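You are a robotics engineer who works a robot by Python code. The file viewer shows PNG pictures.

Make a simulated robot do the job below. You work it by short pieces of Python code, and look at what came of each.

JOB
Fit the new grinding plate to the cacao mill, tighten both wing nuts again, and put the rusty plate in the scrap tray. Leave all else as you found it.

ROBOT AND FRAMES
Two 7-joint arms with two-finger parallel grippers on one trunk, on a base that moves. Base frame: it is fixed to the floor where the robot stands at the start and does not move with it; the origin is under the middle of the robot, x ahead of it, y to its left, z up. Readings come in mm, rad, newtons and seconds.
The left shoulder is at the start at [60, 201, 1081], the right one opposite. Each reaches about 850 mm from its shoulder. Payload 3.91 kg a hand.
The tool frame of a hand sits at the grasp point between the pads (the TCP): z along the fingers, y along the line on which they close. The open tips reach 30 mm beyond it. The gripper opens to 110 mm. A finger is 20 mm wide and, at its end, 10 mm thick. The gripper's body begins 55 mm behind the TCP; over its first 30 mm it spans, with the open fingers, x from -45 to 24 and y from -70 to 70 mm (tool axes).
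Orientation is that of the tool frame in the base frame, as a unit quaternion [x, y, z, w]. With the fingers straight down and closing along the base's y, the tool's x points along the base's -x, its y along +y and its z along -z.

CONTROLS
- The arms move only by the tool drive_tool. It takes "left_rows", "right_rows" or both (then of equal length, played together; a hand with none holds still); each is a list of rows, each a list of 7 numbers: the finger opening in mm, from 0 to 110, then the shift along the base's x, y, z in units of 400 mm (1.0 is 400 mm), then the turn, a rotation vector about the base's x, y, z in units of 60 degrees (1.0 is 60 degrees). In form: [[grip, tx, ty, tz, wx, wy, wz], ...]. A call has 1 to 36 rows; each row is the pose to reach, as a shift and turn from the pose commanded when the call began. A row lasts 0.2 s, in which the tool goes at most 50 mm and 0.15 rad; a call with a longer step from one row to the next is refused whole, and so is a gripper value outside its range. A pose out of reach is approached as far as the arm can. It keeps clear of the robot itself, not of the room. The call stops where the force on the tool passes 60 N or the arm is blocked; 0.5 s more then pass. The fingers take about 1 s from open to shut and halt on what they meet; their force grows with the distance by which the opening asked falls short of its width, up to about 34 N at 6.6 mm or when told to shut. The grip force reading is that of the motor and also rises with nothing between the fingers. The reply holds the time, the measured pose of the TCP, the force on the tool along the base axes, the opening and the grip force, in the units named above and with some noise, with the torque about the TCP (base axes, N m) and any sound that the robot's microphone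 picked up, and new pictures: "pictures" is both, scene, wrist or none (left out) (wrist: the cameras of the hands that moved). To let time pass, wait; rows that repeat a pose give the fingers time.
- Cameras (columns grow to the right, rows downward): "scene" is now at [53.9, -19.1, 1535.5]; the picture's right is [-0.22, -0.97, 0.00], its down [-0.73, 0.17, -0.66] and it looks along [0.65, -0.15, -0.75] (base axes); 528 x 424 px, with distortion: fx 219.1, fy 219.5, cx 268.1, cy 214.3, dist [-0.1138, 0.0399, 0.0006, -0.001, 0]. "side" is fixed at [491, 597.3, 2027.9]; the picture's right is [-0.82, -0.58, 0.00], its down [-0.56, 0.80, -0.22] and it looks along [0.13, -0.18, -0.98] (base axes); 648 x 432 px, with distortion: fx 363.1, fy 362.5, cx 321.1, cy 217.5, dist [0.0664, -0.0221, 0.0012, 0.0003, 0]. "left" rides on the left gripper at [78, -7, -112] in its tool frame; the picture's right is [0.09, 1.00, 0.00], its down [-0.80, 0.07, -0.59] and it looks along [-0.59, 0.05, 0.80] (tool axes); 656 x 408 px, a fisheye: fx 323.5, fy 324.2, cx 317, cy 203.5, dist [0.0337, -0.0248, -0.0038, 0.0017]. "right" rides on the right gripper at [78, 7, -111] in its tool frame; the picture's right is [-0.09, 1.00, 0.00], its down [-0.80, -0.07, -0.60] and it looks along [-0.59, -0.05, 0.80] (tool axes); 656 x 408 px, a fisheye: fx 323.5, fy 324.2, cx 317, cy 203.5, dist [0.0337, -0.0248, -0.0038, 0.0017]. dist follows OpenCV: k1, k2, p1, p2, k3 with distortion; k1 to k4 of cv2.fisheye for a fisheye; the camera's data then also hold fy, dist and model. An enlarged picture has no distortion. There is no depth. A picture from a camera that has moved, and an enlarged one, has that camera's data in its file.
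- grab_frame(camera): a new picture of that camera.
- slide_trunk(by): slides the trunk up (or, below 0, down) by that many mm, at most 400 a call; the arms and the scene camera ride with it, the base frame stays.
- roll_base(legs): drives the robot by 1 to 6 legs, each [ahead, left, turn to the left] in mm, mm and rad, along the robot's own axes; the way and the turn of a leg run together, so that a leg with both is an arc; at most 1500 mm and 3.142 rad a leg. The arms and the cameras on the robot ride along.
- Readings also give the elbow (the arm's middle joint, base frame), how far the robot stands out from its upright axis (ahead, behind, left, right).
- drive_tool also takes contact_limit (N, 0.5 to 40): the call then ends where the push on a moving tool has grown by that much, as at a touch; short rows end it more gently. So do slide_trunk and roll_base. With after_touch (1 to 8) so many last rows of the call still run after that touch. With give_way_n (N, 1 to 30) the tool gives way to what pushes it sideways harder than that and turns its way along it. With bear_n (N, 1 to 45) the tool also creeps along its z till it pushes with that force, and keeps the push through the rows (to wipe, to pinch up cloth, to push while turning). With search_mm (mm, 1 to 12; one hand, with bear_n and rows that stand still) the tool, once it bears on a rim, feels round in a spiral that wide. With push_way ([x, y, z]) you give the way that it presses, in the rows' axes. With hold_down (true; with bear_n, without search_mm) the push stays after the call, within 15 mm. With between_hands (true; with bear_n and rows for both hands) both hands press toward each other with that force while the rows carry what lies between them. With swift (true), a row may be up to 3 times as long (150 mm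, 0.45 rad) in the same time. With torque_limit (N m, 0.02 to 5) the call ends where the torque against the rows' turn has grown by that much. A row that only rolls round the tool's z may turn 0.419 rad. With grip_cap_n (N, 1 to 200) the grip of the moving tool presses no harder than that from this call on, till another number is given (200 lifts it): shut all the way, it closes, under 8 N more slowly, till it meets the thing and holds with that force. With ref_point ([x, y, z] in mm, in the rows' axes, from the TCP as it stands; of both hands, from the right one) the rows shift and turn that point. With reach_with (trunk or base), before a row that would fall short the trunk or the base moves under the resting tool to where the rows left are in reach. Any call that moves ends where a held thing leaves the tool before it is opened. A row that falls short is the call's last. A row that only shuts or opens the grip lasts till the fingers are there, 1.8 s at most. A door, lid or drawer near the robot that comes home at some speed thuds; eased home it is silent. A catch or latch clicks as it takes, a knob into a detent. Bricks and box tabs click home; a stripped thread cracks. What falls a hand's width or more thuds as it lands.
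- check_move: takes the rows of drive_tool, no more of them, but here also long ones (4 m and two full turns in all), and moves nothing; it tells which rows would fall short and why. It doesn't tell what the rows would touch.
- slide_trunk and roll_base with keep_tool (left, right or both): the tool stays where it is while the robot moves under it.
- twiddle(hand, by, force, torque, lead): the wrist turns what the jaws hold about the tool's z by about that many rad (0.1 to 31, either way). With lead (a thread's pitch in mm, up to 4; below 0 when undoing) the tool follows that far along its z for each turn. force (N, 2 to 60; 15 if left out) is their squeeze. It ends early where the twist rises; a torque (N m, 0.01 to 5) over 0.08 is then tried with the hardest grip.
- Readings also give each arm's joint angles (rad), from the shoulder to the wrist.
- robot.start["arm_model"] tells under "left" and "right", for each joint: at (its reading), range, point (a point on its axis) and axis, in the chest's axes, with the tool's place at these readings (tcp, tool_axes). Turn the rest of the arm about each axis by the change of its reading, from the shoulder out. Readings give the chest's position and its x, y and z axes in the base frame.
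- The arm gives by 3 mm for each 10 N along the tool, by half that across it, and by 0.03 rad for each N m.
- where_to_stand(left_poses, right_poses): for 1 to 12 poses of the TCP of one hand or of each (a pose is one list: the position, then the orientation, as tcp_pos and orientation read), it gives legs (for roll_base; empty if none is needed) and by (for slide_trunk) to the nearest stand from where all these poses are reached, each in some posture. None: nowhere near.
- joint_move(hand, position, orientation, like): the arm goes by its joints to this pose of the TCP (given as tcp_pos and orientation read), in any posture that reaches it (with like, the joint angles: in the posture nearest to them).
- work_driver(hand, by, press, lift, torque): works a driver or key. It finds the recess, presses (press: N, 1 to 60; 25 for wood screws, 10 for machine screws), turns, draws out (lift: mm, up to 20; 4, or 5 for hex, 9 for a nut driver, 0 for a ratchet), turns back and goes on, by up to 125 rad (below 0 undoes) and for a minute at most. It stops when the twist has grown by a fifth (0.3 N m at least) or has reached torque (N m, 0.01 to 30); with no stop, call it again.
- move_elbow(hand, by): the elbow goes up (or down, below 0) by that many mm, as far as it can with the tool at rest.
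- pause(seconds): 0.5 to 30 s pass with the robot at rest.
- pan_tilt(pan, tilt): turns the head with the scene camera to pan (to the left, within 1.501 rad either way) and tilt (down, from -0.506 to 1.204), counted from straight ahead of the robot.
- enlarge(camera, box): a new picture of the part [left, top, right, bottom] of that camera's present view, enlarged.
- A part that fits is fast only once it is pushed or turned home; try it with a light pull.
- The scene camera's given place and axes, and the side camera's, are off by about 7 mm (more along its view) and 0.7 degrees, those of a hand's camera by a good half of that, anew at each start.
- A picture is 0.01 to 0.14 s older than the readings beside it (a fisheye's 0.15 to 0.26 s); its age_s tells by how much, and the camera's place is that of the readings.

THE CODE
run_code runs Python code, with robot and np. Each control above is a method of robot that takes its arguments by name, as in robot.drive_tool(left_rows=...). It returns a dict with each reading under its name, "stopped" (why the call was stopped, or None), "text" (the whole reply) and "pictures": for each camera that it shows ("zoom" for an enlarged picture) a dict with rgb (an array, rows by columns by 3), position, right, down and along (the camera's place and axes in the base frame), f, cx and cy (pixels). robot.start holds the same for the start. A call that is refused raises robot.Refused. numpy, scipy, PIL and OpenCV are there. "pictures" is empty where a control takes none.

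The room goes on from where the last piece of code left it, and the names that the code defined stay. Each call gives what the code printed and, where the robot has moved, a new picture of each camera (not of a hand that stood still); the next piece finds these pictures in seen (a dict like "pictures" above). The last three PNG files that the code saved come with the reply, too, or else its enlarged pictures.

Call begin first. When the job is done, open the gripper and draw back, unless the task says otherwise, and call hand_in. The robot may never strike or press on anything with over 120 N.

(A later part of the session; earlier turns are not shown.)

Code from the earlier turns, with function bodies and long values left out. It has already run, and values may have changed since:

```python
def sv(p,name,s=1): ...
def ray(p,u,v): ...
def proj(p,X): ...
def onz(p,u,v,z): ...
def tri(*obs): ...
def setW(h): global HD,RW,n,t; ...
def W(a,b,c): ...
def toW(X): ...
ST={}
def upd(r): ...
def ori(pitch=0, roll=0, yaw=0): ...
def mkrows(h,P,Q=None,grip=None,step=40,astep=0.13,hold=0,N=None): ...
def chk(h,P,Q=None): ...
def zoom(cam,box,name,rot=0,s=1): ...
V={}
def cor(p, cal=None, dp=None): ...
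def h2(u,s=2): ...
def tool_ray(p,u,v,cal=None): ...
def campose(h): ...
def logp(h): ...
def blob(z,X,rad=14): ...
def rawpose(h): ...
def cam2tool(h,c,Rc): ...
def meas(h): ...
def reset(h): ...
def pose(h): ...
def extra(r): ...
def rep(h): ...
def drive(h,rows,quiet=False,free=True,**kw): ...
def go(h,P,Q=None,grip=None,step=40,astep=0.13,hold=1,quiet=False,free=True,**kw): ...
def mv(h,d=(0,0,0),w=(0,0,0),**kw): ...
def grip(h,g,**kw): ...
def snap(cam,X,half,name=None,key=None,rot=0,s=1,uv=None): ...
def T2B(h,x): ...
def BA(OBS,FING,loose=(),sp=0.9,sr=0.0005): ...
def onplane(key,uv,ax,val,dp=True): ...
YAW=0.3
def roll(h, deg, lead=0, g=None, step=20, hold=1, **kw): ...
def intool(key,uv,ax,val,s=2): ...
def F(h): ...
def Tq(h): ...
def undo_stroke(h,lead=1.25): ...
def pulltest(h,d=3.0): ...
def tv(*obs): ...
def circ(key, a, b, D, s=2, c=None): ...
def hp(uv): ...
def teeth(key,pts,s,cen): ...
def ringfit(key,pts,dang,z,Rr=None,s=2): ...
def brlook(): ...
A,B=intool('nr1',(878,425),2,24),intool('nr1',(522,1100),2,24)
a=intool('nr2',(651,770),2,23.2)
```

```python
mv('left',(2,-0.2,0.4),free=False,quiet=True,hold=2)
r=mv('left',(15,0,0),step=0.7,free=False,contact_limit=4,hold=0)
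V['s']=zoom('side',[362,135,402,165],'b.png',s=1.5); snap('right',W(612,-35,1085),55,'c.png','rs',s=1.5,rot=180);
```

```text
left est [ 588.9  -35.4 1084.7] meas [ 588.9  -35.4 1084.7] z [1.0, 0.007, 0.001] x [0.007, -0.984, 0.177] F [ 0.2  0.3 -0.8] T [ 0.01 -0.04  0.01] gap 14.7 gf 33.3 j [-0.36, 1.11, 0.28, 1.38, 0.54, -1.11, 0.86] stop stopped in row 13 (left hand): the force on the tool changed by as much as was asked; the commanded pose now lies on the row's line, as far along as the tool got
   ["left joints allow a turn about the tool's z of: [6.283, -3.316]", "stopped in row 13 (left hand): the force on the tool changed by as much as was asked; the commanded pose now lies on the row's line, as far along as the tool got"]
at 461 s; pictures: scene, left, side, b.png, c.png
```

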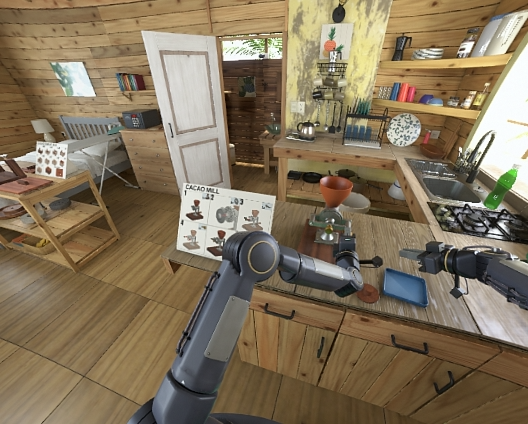

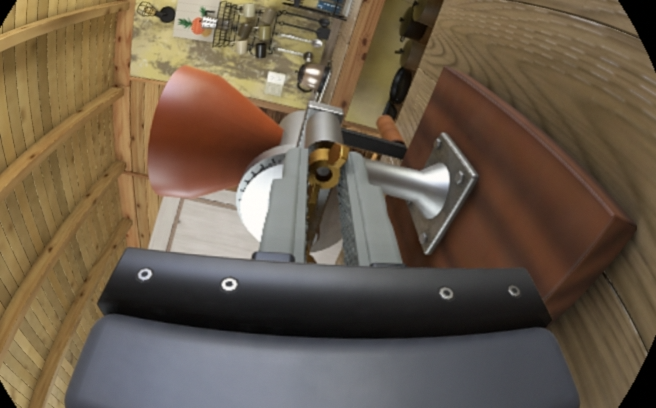

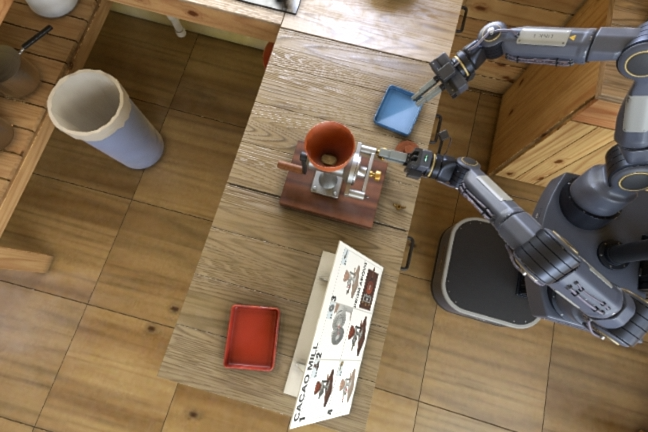

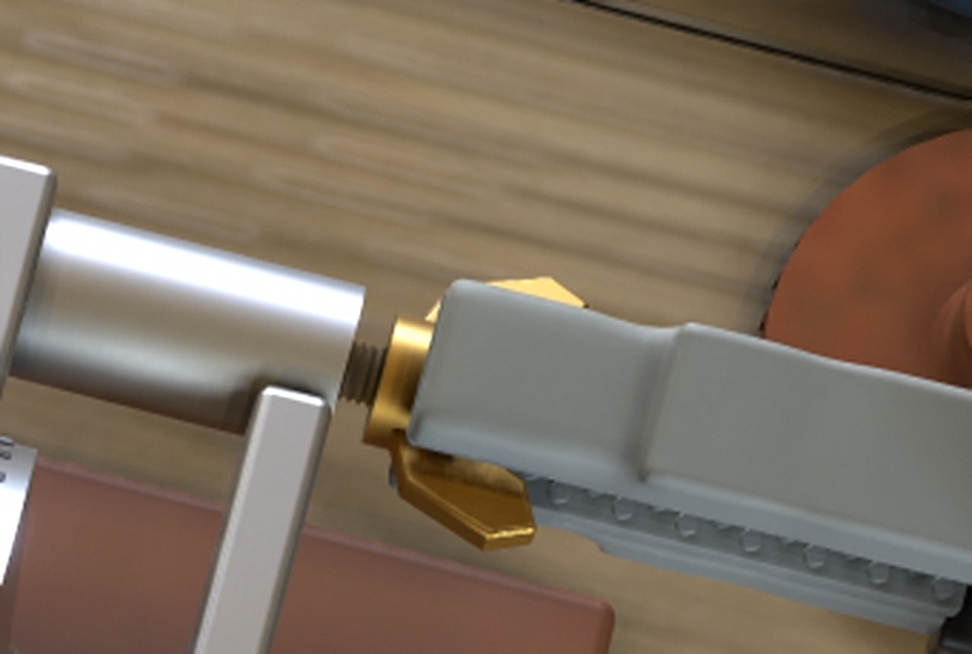

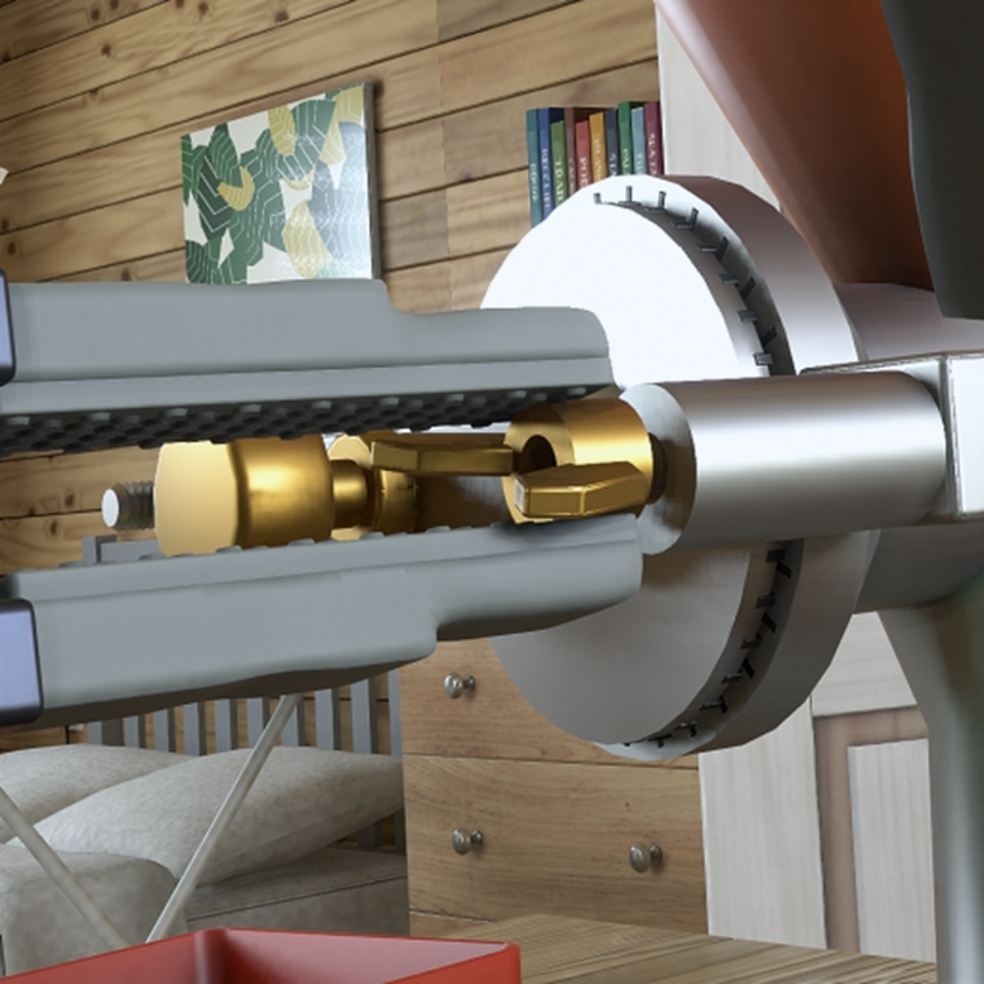

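```python
mv('left',(1.2,0,0),free=False,hold=3)
r=roll('left',180,lead=1.25,step=12,free=False,hold=3,torque_limit=0.2)
mv('left',(-1.0,0,0),free=False,hold=3)
print(pulltest('left',2.5)); rep('left')
V['s']=zoom('side',[362,135,402,165],'b.png',s=1.5);
```

```text
left est [ 590.1  -35.4 1084.7] meas [ 588.9  -35.4 1084.7] z [1.0, 0.007, 0.001] x [0.007, -0.984, 0.177] F [-2.6  0.8  0.1] T [-0.02 -0.02  0.01] gap 14.7 gf 34.2 j [-0.36, 1.11, 0.28, 1.38, 0.54, -1.1, 0.86] stop None
   ["left joints allow a turn about the tool's z of: [6.283, -3.316]"]
left est [ 590.8  -35.4 1084.7] meas [ 589.9  -35.  1085.3] z [1.0, 0.01, 0.0] x [-0.01, 0.985, -0.17] F [-4.4  2.8 -1.8] T [-0.03  0.05  0.12] gap 14.7 gf 34.3 j [-0.91, 1.2, -0.63, 1.38, 0.86, -0.74, -1.76] stop None
   ["left joints allow a turn about the tool's z of: [4.189, -6.283]"]
left est [ 589.8  -35.4 1084.7] meas [ 589.9  -34.9 1085.4] z [1.0, 0.01, -0.001] x [-0.01, 0.986, -0.169] F [ 2.7  1.5 -1.1] T [-0.02  0.02  0.04] gap 14.7 gf 34.2 j [-0.91, 1.2, -0.63, 1.38, 0.86, -0.74, -1.76] stop None
   ["left joints allow a turn about the tool's z of: [4.189, -6.283]"]
(True, np.float64(2.6629741012670856), np.float64(7.0287197549906875))
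left est [ 589.8  -35.4 1084.7] meas [ 590.   -35.  1085.4] z [1.0, 0.012, -0.001] x [-0.011, 0.986, -0.169] F [-0.7  3.1 -1.2] T [-0.03  0.03  0.04] gap 14.7 gf 34.1 j [-0.91, 1.2, -0.63, 1.38, 0.86, -0.74, -1.77] stop None
at 469 s; pictures: scene, left, side, b.png
```

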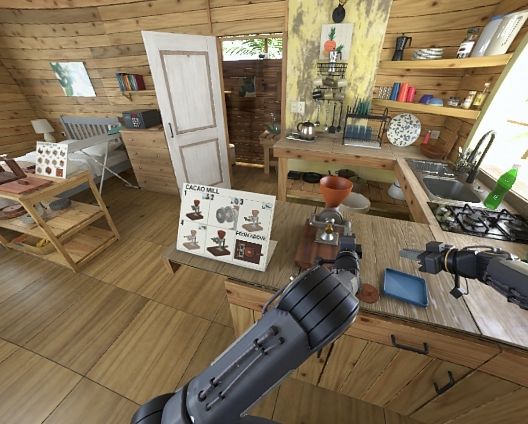

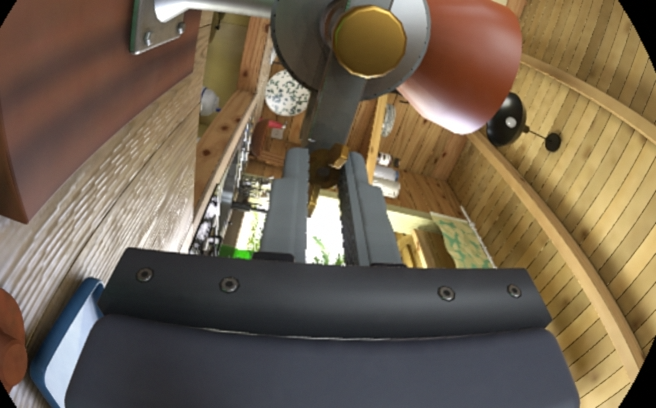

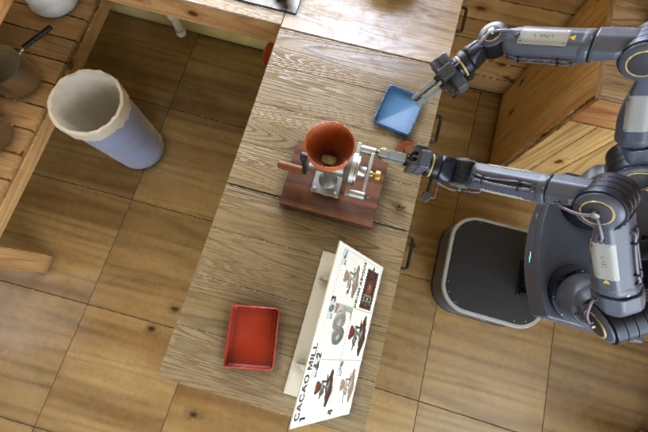

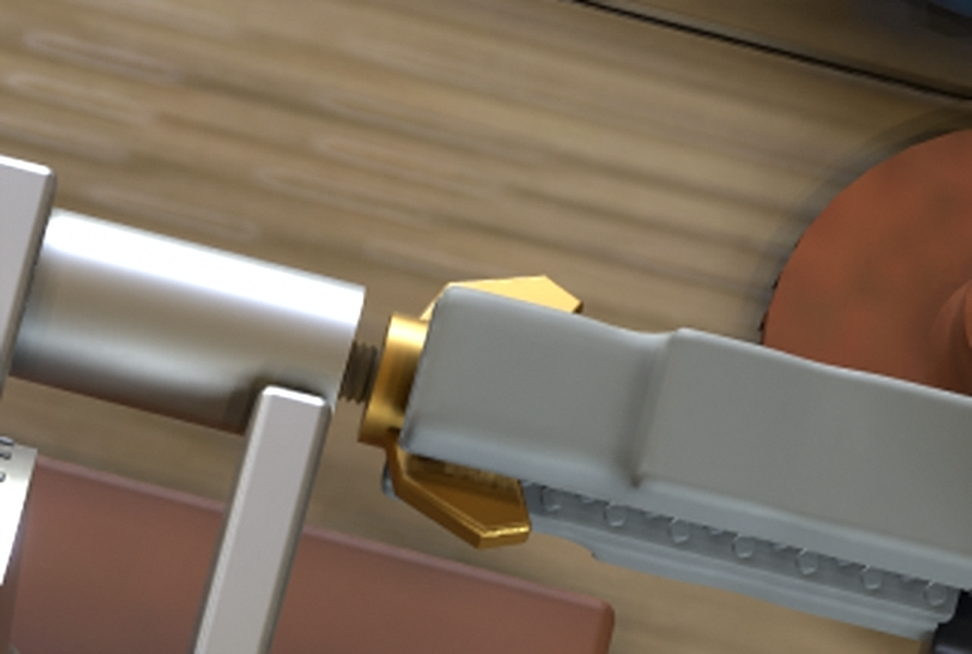

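```python
def tight_stroke(h,step=12,tl=0.2,back=180):
    grip(h,54,quiet=True)
    roll(h,-back,step=18,free=False,quiet=True,hold=2)
    grip(h,0,quiet=True); fa=F(h); g=ST[h+'_finger_gap']
    q0=pose(h)[1]
    r=roll(h,180 if step>=5 else 36*step,lead=1.25,step=step,free=False,hold=3 if step>5.5 else 0,quiet=True,torque_limit=tl)
    print('gap',g,ST[h+'_finger_gap'],'F grip',fa.round(1),'F end',F(h).round(1),'T',Tq(h),'est',toW(pose(h)[0]).round(1),r['stopped'])
    return r
mv('left',(0,0.3,-0.1),free=False,quiet=True)
for i in range(5):
    r=tight_stroke('left')
    if r['stopped']: break
V['s']=zoom('side',[362,135,402,165],'b.png',s=1.5); snap('left',T2B('left',[0,0,28]),55,'a.png','t',s=1);
```

```text
gap 14.6 14.6 F grip [ 0.7 -1.9 -0.4] F end [ 0.2  1.6 -0.1] T [ 0.06 -0.05  0.02] est [ 590.4  -35.1 1084.6] None
gap 14.6 14.6 F grip [ 1.6 -2.5 -0.4] F end [2.3 0.8 0.9] T [-0.05 -0.    0.03] est [ 591.   -35.1 1084.6] None
gap 14.5 14.5 F grip [-0.1  0.8  2.3] F end [-0.3  2.   0.3] T [ 0.02 -0.01  0.02] est [ 591.6  -35.1 1084.6] None
gap 14.7 14.7 F grip [-3.2  0.4 -1.1] F end [-4.3 -0.8 -0.1] T [-0.03 -0.03  0.01] est [ 592.3  -35.1 1084.6] None
gap 14.9 14.9 F grip [-1.6 -0.4  0.9] F end [-1.7  3.7 -0.4] T [ 0.04 -0.    0.01] est [ 592.9  -35.1 1084.6] None
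at 515 s; pictures: scene, side, b.png, a.png
```

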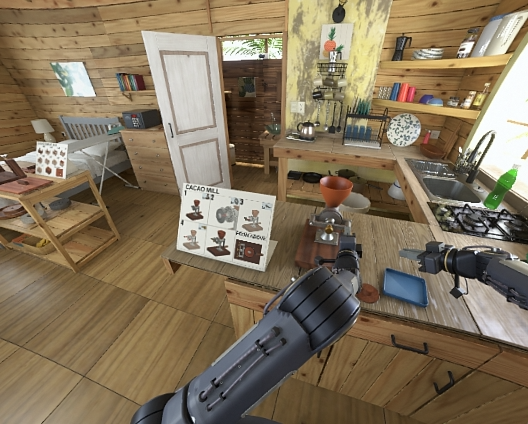

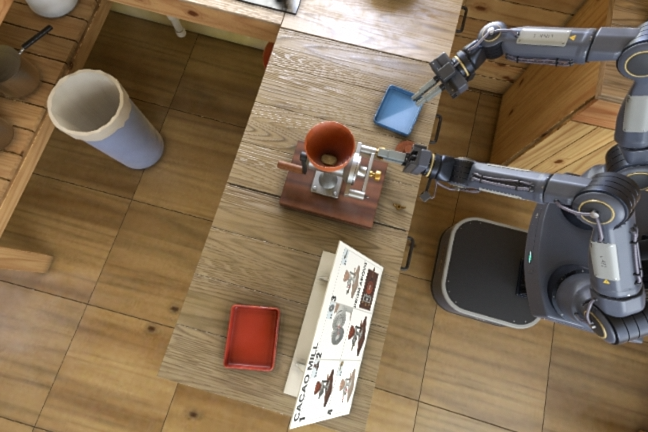

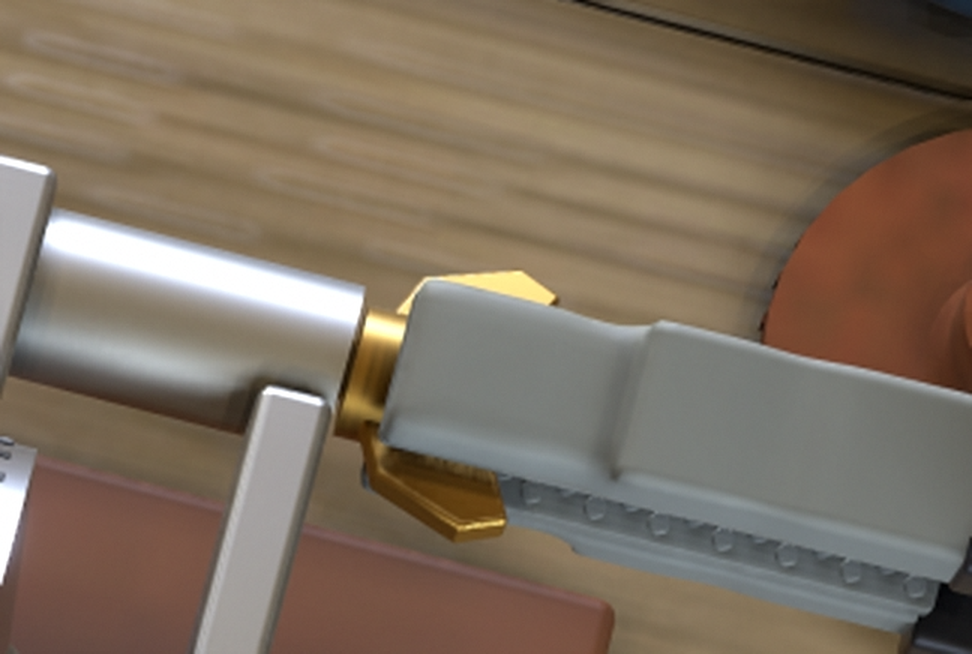

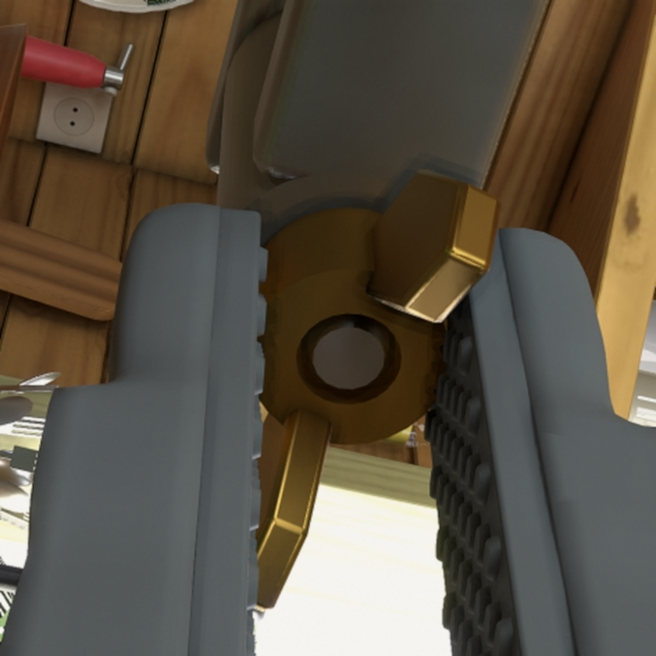

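```python
mv('left',(0.3,0,0),free=False,quiet=True)
for i in range(3):
    r=tight_stroke('left',step=5,tl=0.15)
    if r['stopped']: break
rep('left'); upd(robot.pause(seconds=0.6)); print(Tq('left'),F('left'))
V['s']=zoom('side',[362,135,402,165],'b.png',s=1.5); snap('left',T2B('left',[0,0,28]),55,'a.png','t',s=1);
```

```text
gap 15.1 15.1 F grip [-0.2 -1.1  0.6] F end [-0.2  2.6 -0.1] T [-0.03  0.05  0.06] est [ 593.8  -35.1 1084.6] None
gap 14.9 14.9 F grip [ 0.4 -0.6 -0.1] F end [ 0.9 -1.8  1. ] T [-0.13  0.03 -0.03] est [ 594.4  -35.1 1084.6] None
   ["left joints allow a turn about the tool's z of: [6.283, -3.665]", 'stopped in row 5 (left hand): the torque grew by the amount asked; the commanded pose is now the measured one']
gap 15.0 15.0 F grip [-0.7  0.2 -0.2] F end [-1.2 -0.4  0.6] T [ 0.05 -0.08  0.01] est [ 594.8  -36.  1084.6] stopped in row 5 (left hand): the torque grew by the amount asked; the commanded pose is now the measured one
left est [ 594.8  -36.  1084.6] meas [ 594.8  -36.  1084.6] z [1.0, 0.007, -0.003] x [0.006, -0.988, -0.156] F [-1.2 -0.4  0.6] T [ 0.05 -0.08  0.01] gap 15.0 gf 33.9 j [-0.43, 1.1, 0.17, 1.36, 0.58, -1.06, 0.58] stop stopped in row 5 (left hand): the torque grew by the amount asked; the commanded pose is now the measured one
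[ 0.05 -0.08 -0.01] [-0.33  0.86 -0.4 ]
at 550 s; pictures: scene, left, side, b.png, a.png
```

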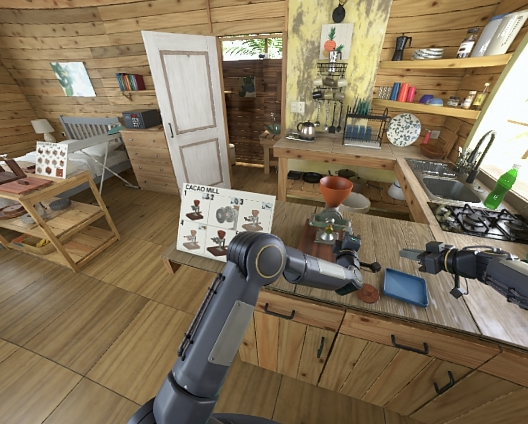

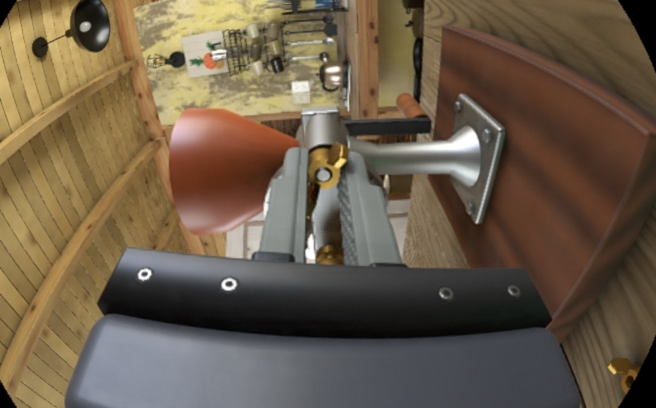

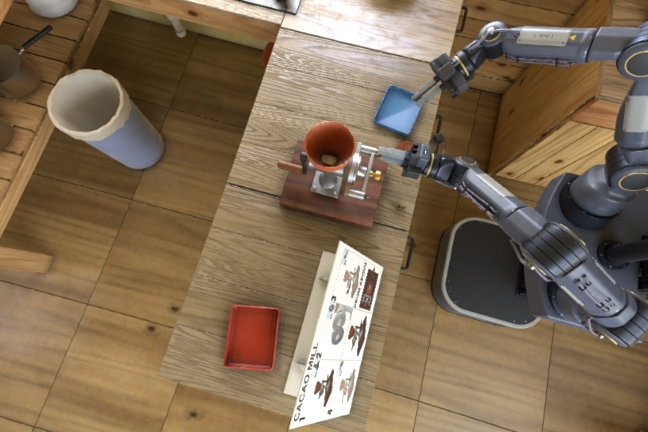

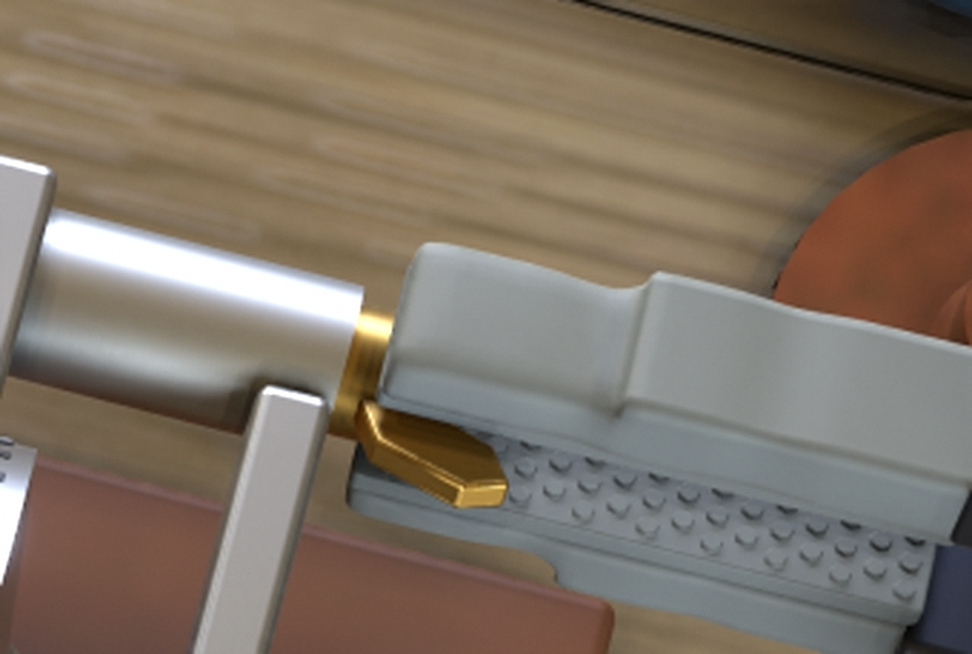

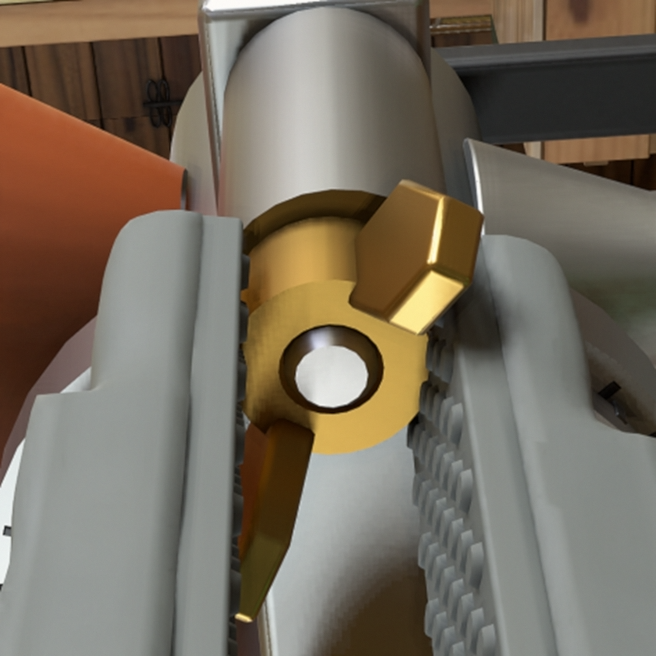

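```python
def rollang(h):
    q=meas(h)[1]; M=RW.T@q.as_matrix(); return np.degrees(np.arctan2(-M[1,0],M[2,0]))%360
def snug(h,target=0.4,nmax=14,d=3):
    for i in range(nmax):
        r=roll(h,d,lead=1.25,step=1.5,free=False,hold=2,quiet=True); ts=[Tq(h)[0]]
        r2=upd(robot.pause(seconds=0.5)); ts.append(Tq(h)[0])
        print(round(rollang(h),1),np.round(ts,2),'gap',ST[h+'_finger_gap'],F(h).round(1))
        if -np.mean(ts)>target: break
snug('left',0.35,10)
snap('left',T2B('left',[0,0,28]),55,'a.png','t',s=1);
```

```text
101.5 [-0.12 -0.07] gap 15.0 [-3.1  1.8 -0.4]
104.6 [-0.14 -0.08] gap 15.0 [ 0.1  2.2 -0.5]
107.4 [-0.12 -0.1 ] gap 15.0 [-0.   1.2  0.4]
110.7 [-0.13 -0.07] gap 15.0 [ 0.3  1.5 -0.6]
113.5 [-0.13 -0.11] gap 15.1 [0.2 1.6 1.2]
116.4 [-0.17 -0.14] gap 15.1 [0.2 1.8 0. ]
119.5 [-0.18 -0.06] gap 15.1 [ 0.1  0.9 -0.2]
122.4 [-0.23 -0.11] gap 15.1 [ 0.8 -1.4  0.1]
125.6 [-0.2  -0.13] gap 15.1 [0.  1.3 0.2]
128.5 [-0.18 -0.12] gap 15.1 [-1.  -2.1 -0.3]
at 564 s; pictures: scene, left, side, a.png
```

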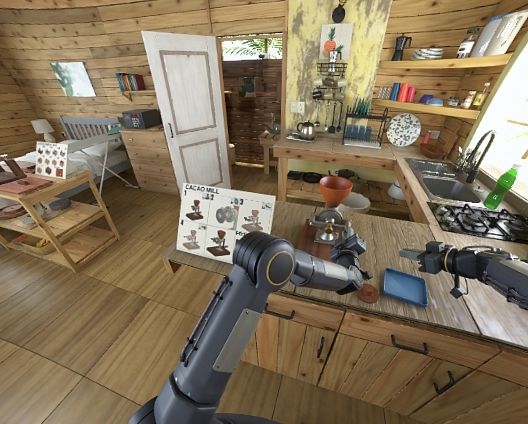

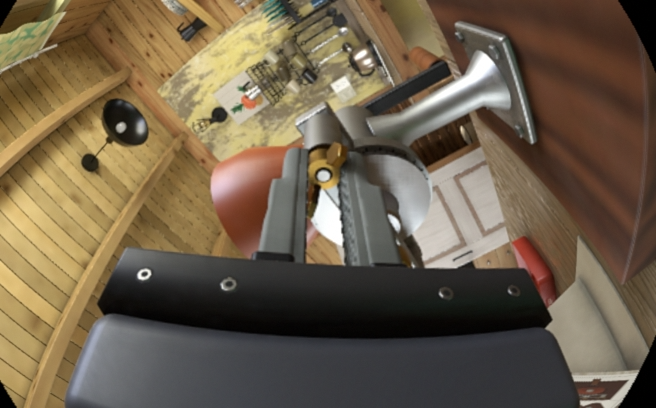

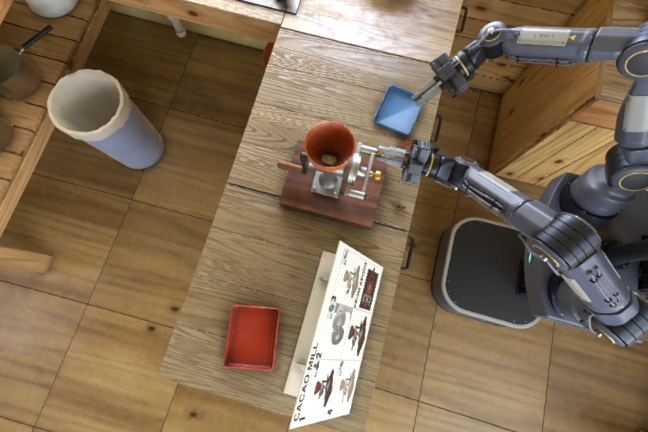

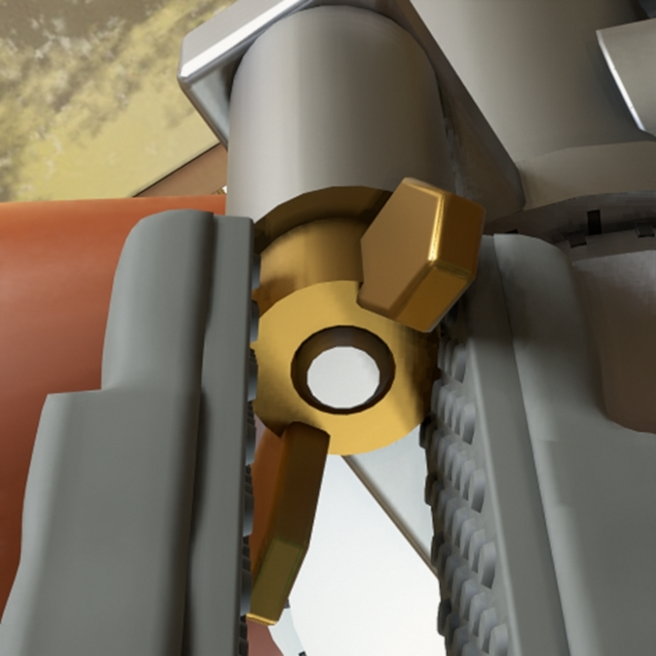

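```python
def snug(h,target=0.35,nmax=14,d=6):
    last=[]
    for i in range(nmax):
        r=roll(h,d,lead=1.25,step=2,free=False,hold=0,quiet=True); ts=Tq(h)[0]; last.append(-ts)
        print(round(rollang(h),1),round(ts,2),'gap',ST[h+'_finger_gap'],F(h).round(1))
        if -ts>target+0.06 or (len(last)>1 and np.mean(last[-2:])>target) or ST[h+'_finger_gap']>15.7 or r['stopped']: break
snug('left',0.33,8)
snap('left',T2B('left',[0,0,28]),55,'a.png','t',s=1.5);
```

```text
134.0 -0.3 gap 14.9 [-0.5 -2.6 -0.3]
140.2 -0.31 gap 14.9 [-0.6  0.3  0. ]
146.2 -0.28 gap 14.9 [-2.2  1.4 -0.1]
152.3 -0.26 gap 15.5 [ 0.4  0.5 -0.8]
158.4 -0.16 gap 15.8 [1.  1.  0.7]
at 568 s; pictures: scene, left, side, a.png
```

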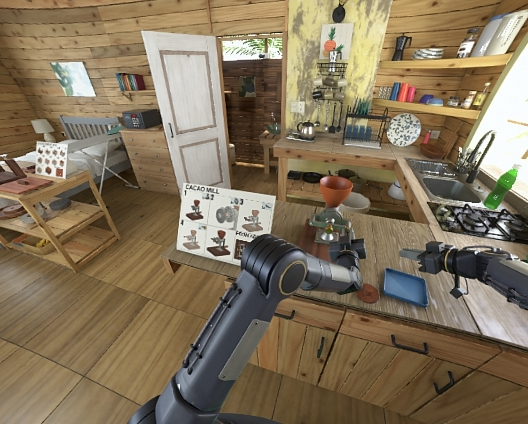

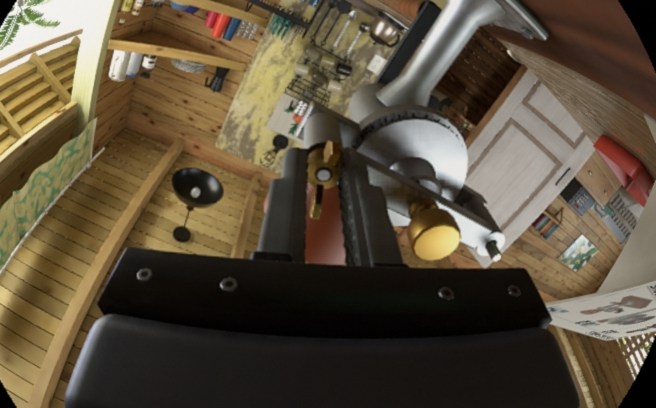

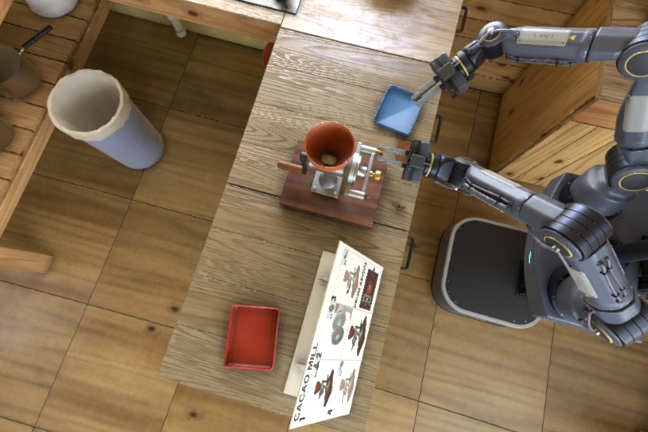

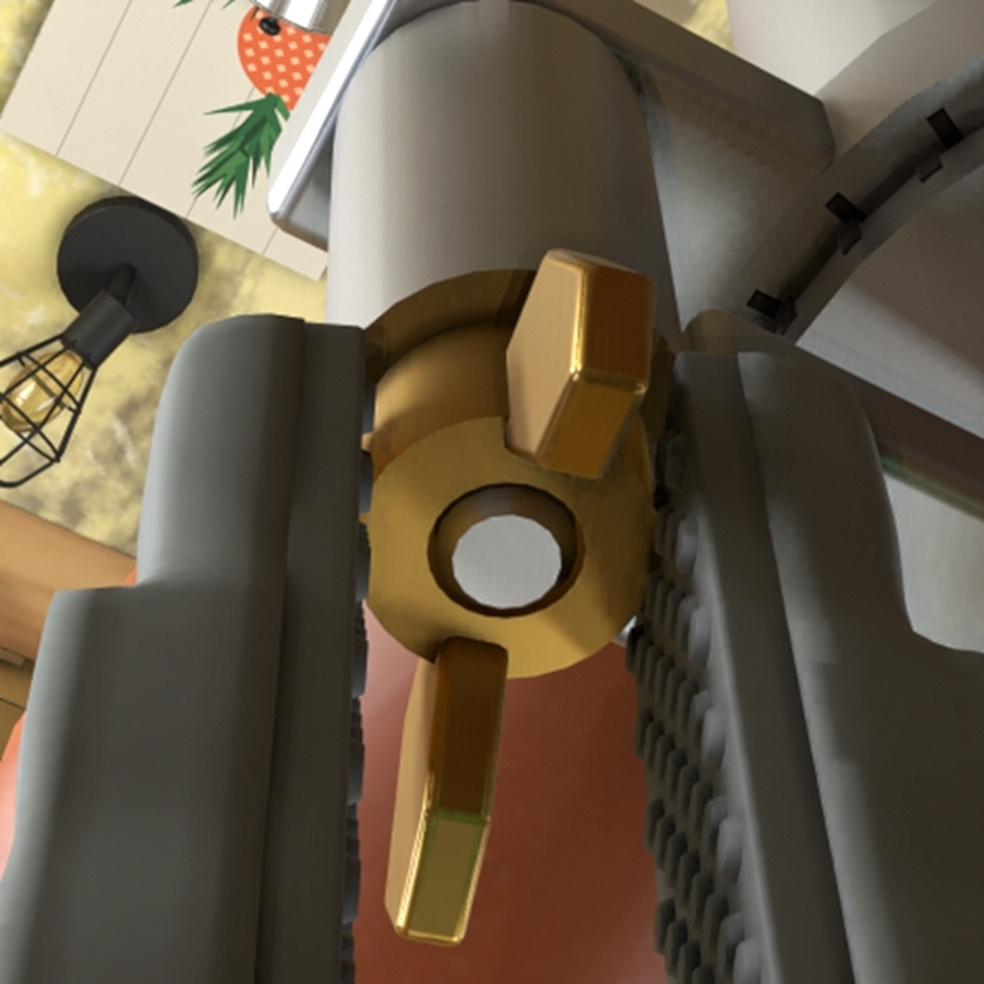

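```python
grip('left',40,quiet=True)
mv('left',(-65,0,0),step=15,quiet=True)
zoom('side',[335,135,425,210],'c.png',s=1.5)
go('left',W(500,20,1085),ori(0,180),quiet=True)
go('left',W(490,45,1020),ori(90,180),quiet=True)
go('left',W(505,45,945),ori(90,180-18),grip=30,hold=3)
snap('left',T2B('left',[0,0,38]),55,'a.png','nl1',s=2);
```

```text
left est [504.9  45.  945.2] meas [504.4  44.8 945.9] z [0.0, 0.002, -1.0] x [-0.95, -0.313, -0.001] F [ 0.2 -0.5 -0.8] T [-0.    0.02  0.  ] gap 29.7 gf 0.0 j [-0.2, 1.14, 0.36, 0.94, 2.46, -1.3, -2.19] stop None
   ["left joints allow a turn about the tool's z of: [0.873, -5.236]"]
at 577 s; pictures: scene, left, side, c.png, a.png
```

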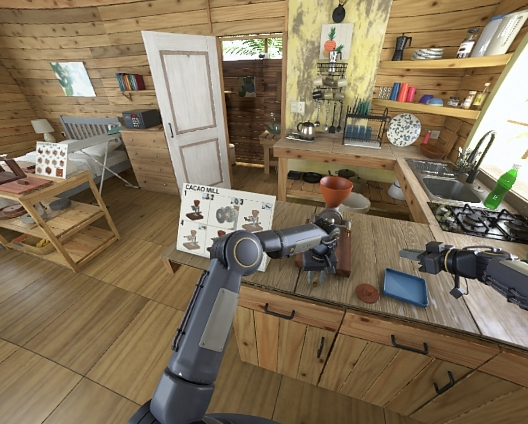

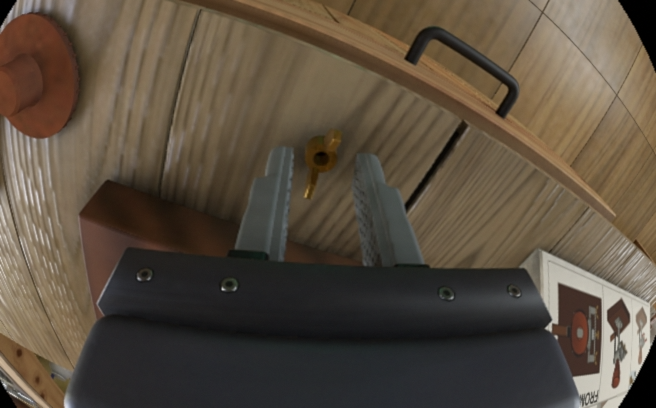

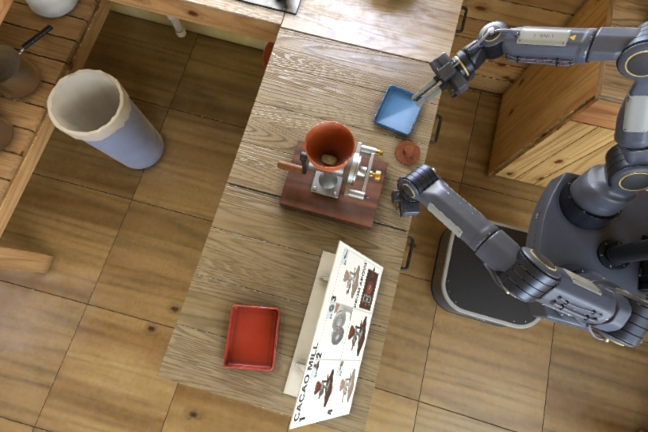

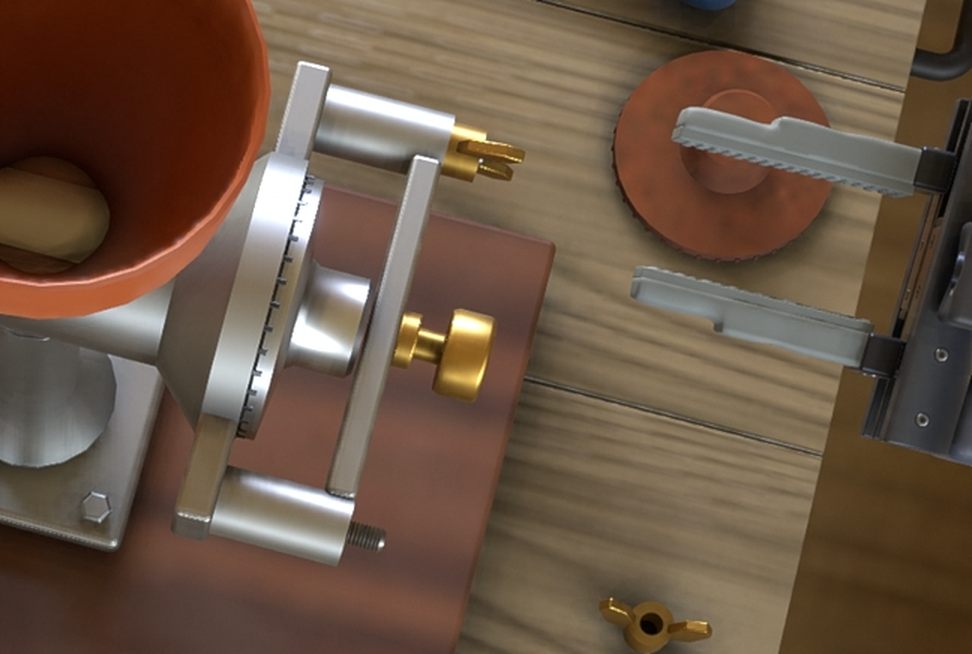

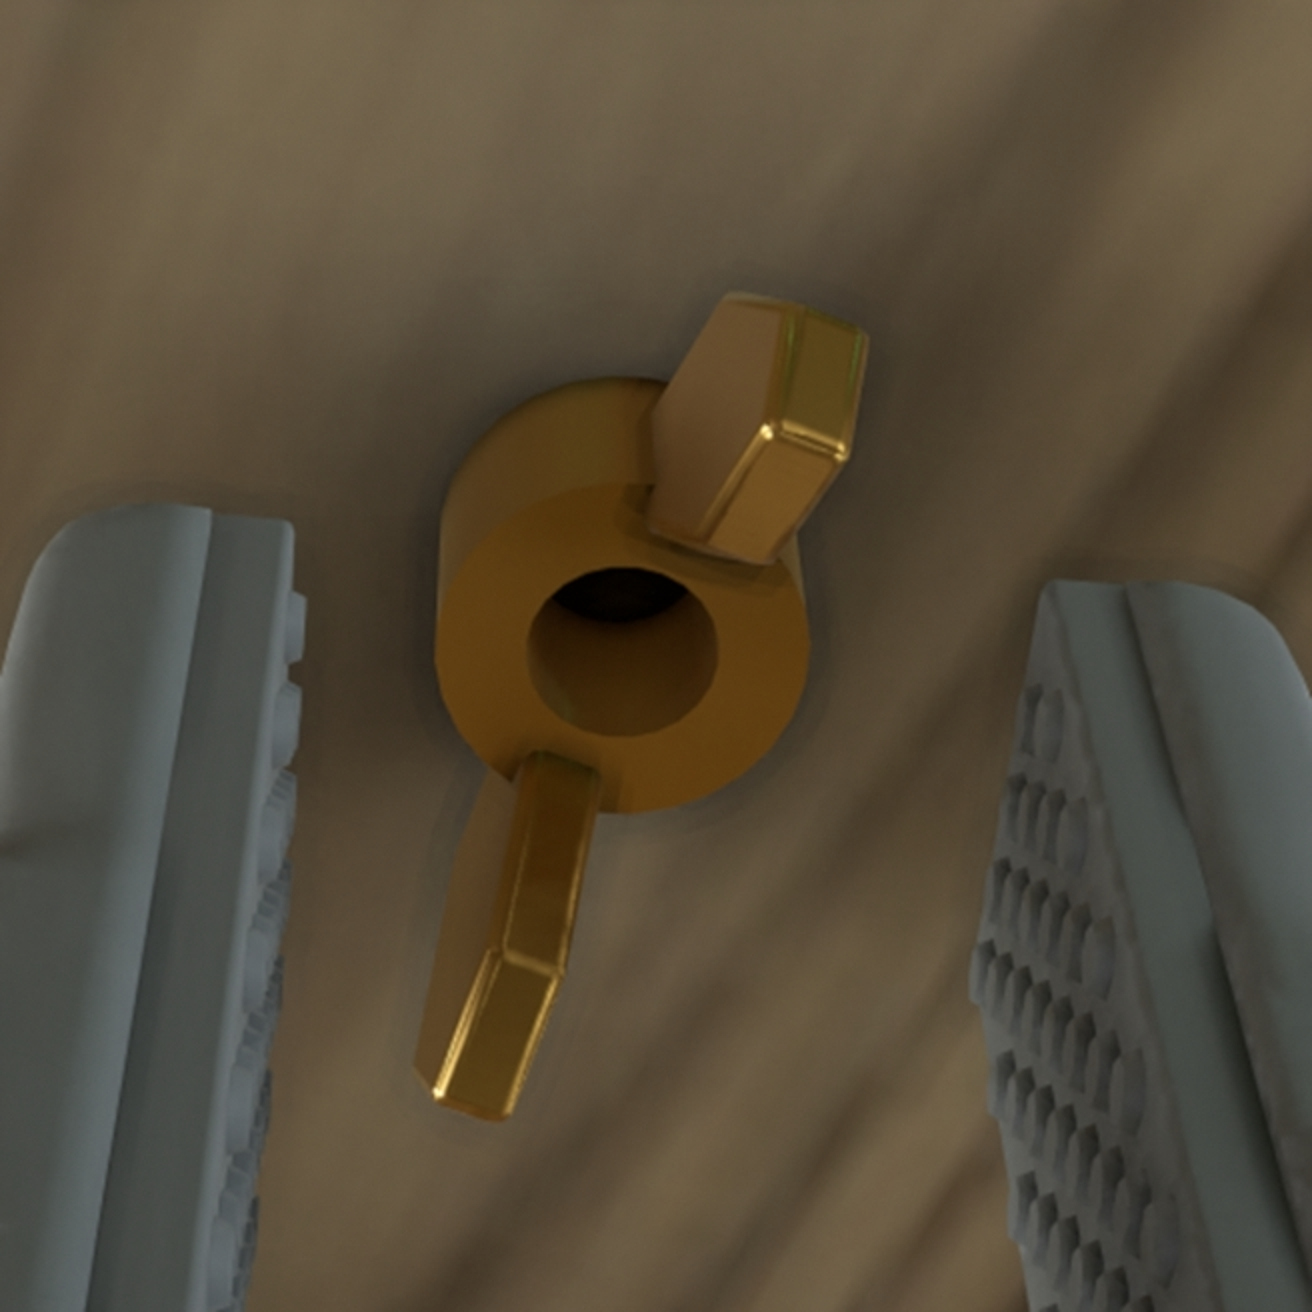

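```python
a=intool('nl1',(622,651),2,39.6); print(a)
go('left',T2B('left',[a[0],a[1],16.4]),step=2,contact_limit=4,free=False,hold=2)
snap('left',T2B('left',[0,0,30]),55,'a.png','nl2',s=2);
```

```text
[-0.38 -1.06 39.6 ]
left est [505.6  44.1 928.8] meas [504.3  44.8 928.2] z [-0.001, 0.004, -1.0] x [-0.95, -0.311, -0.0] F [-0.1 -0.4 -0.3] T [ 0.01 -0.    0.  ] gap 29.7 gf 0.0 j [-0.18, 1.17, 0.36, 0.94, 2.44, -1.27, -2.19] stop None
   ["left joints allow a turn about the tool's z of: [0.873, -5.236]"]
at 579 s; pictures: scene, left, side, a.png
```

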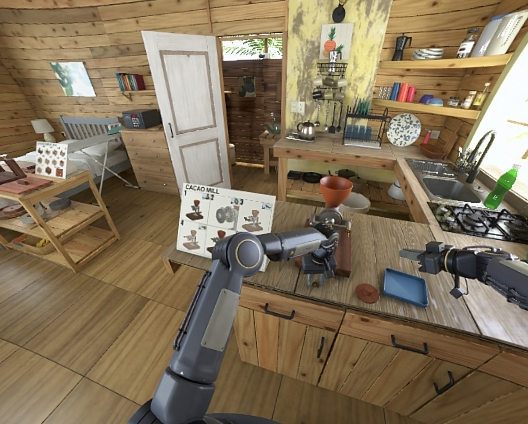

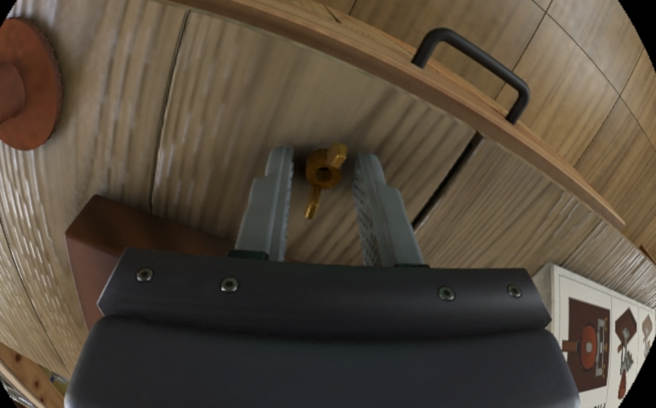

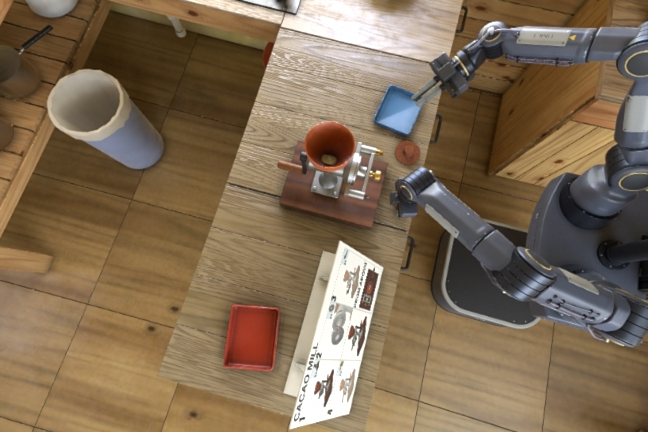

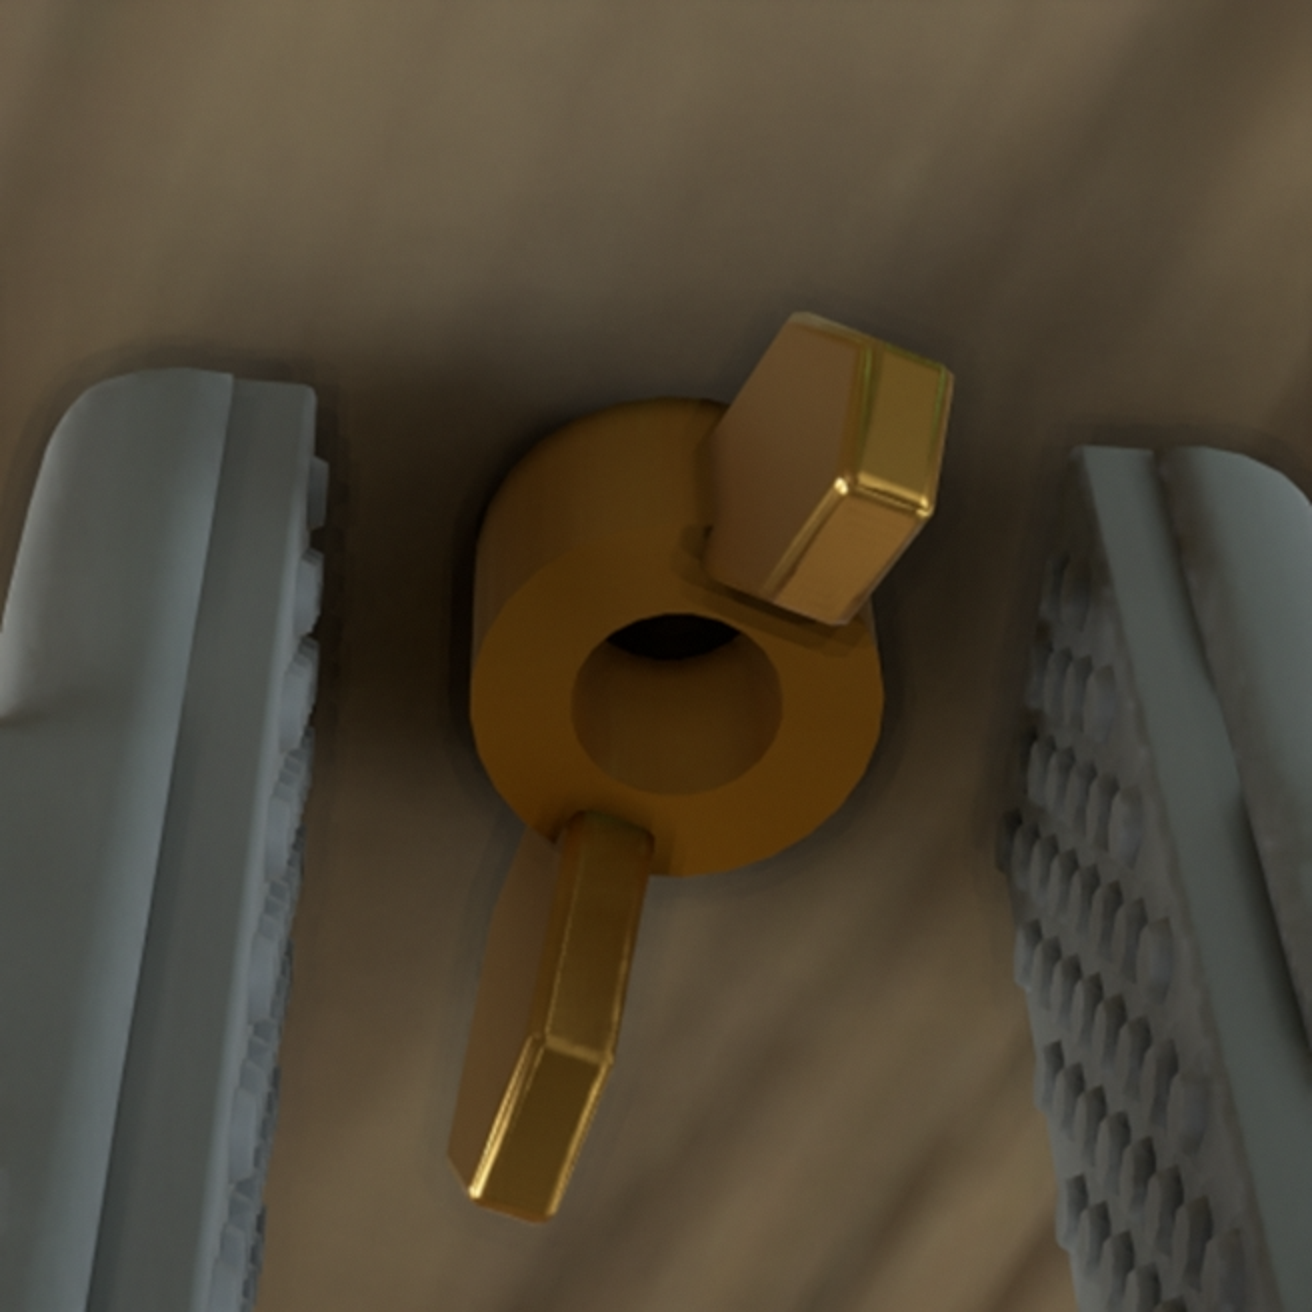

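```python
a=intool('nl2',(677,703),2,22.6); print(a)
go('left',T2B('left',[a[0],a[1],0]),free=False,quiet=True,hold=2)
grip('left',0)
mv('left',(0,0,60),step=15,quiet=True)
go('left',W(480,80,1040),ori(60,180),quiet=True)
go('left',W(530,97,1085),ori(0,180,YAW),quiet=True)
roll('left',-100,step=15,quiet=True)
go('left',W(560,97,1085.3),ori(0,80,YAW),step=15,quiet=True)
go('left',W(578,97,1085.3),ori(0,80,YAW),step=5,hold=3,contact_limit=4)
snap('left',T2B('left',[0,0,32]),55,'a.png','nl3',s=1.5)
V['s']=zoom('side',[352,181,392,211],'b.png',s=2); snap('right',W(612,97,1085),55,'c.png','rs',s=2,rot=180);
```

```text
[ 0.39 -0.04 22.6 ]
left est [505.2  43.9 928.8] meas [505.6  45.5 929.6] z [-0.0, 0.005, -1.0] x [-0.95, -0.311, -0.001] F [0.1 0.4 0.2] T [ 0.02  0.   -0.01] gap 14.7 gf 34.0 j [-0.18, 1.17, 0.36, 0.94, 2.44, -1.28, -2.19] stop None
   ["left joints allow a turn about the tool's z of: [0.873, -5.236]"]
left est [ 577.9   96.9 1085.2] meas [ 577.6   96.3 1084.9] z [1.0, 0.002, -0.003] x [0.003, -0.985, 0.174] F [-0.2  0.5  0.2] T [ 0.01 -0.01 -0.02] gap 14.7 gf 34.0 j [0.11, 0.97, 0.59, 1.68, 0.25, -1.12, 0.79] stop None
   ["left joints allow a turn about the tool's z of: [6.283, -3.491]"]
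at 591 s; pictures: scene, left, side, a.png, b.png, c.png
```

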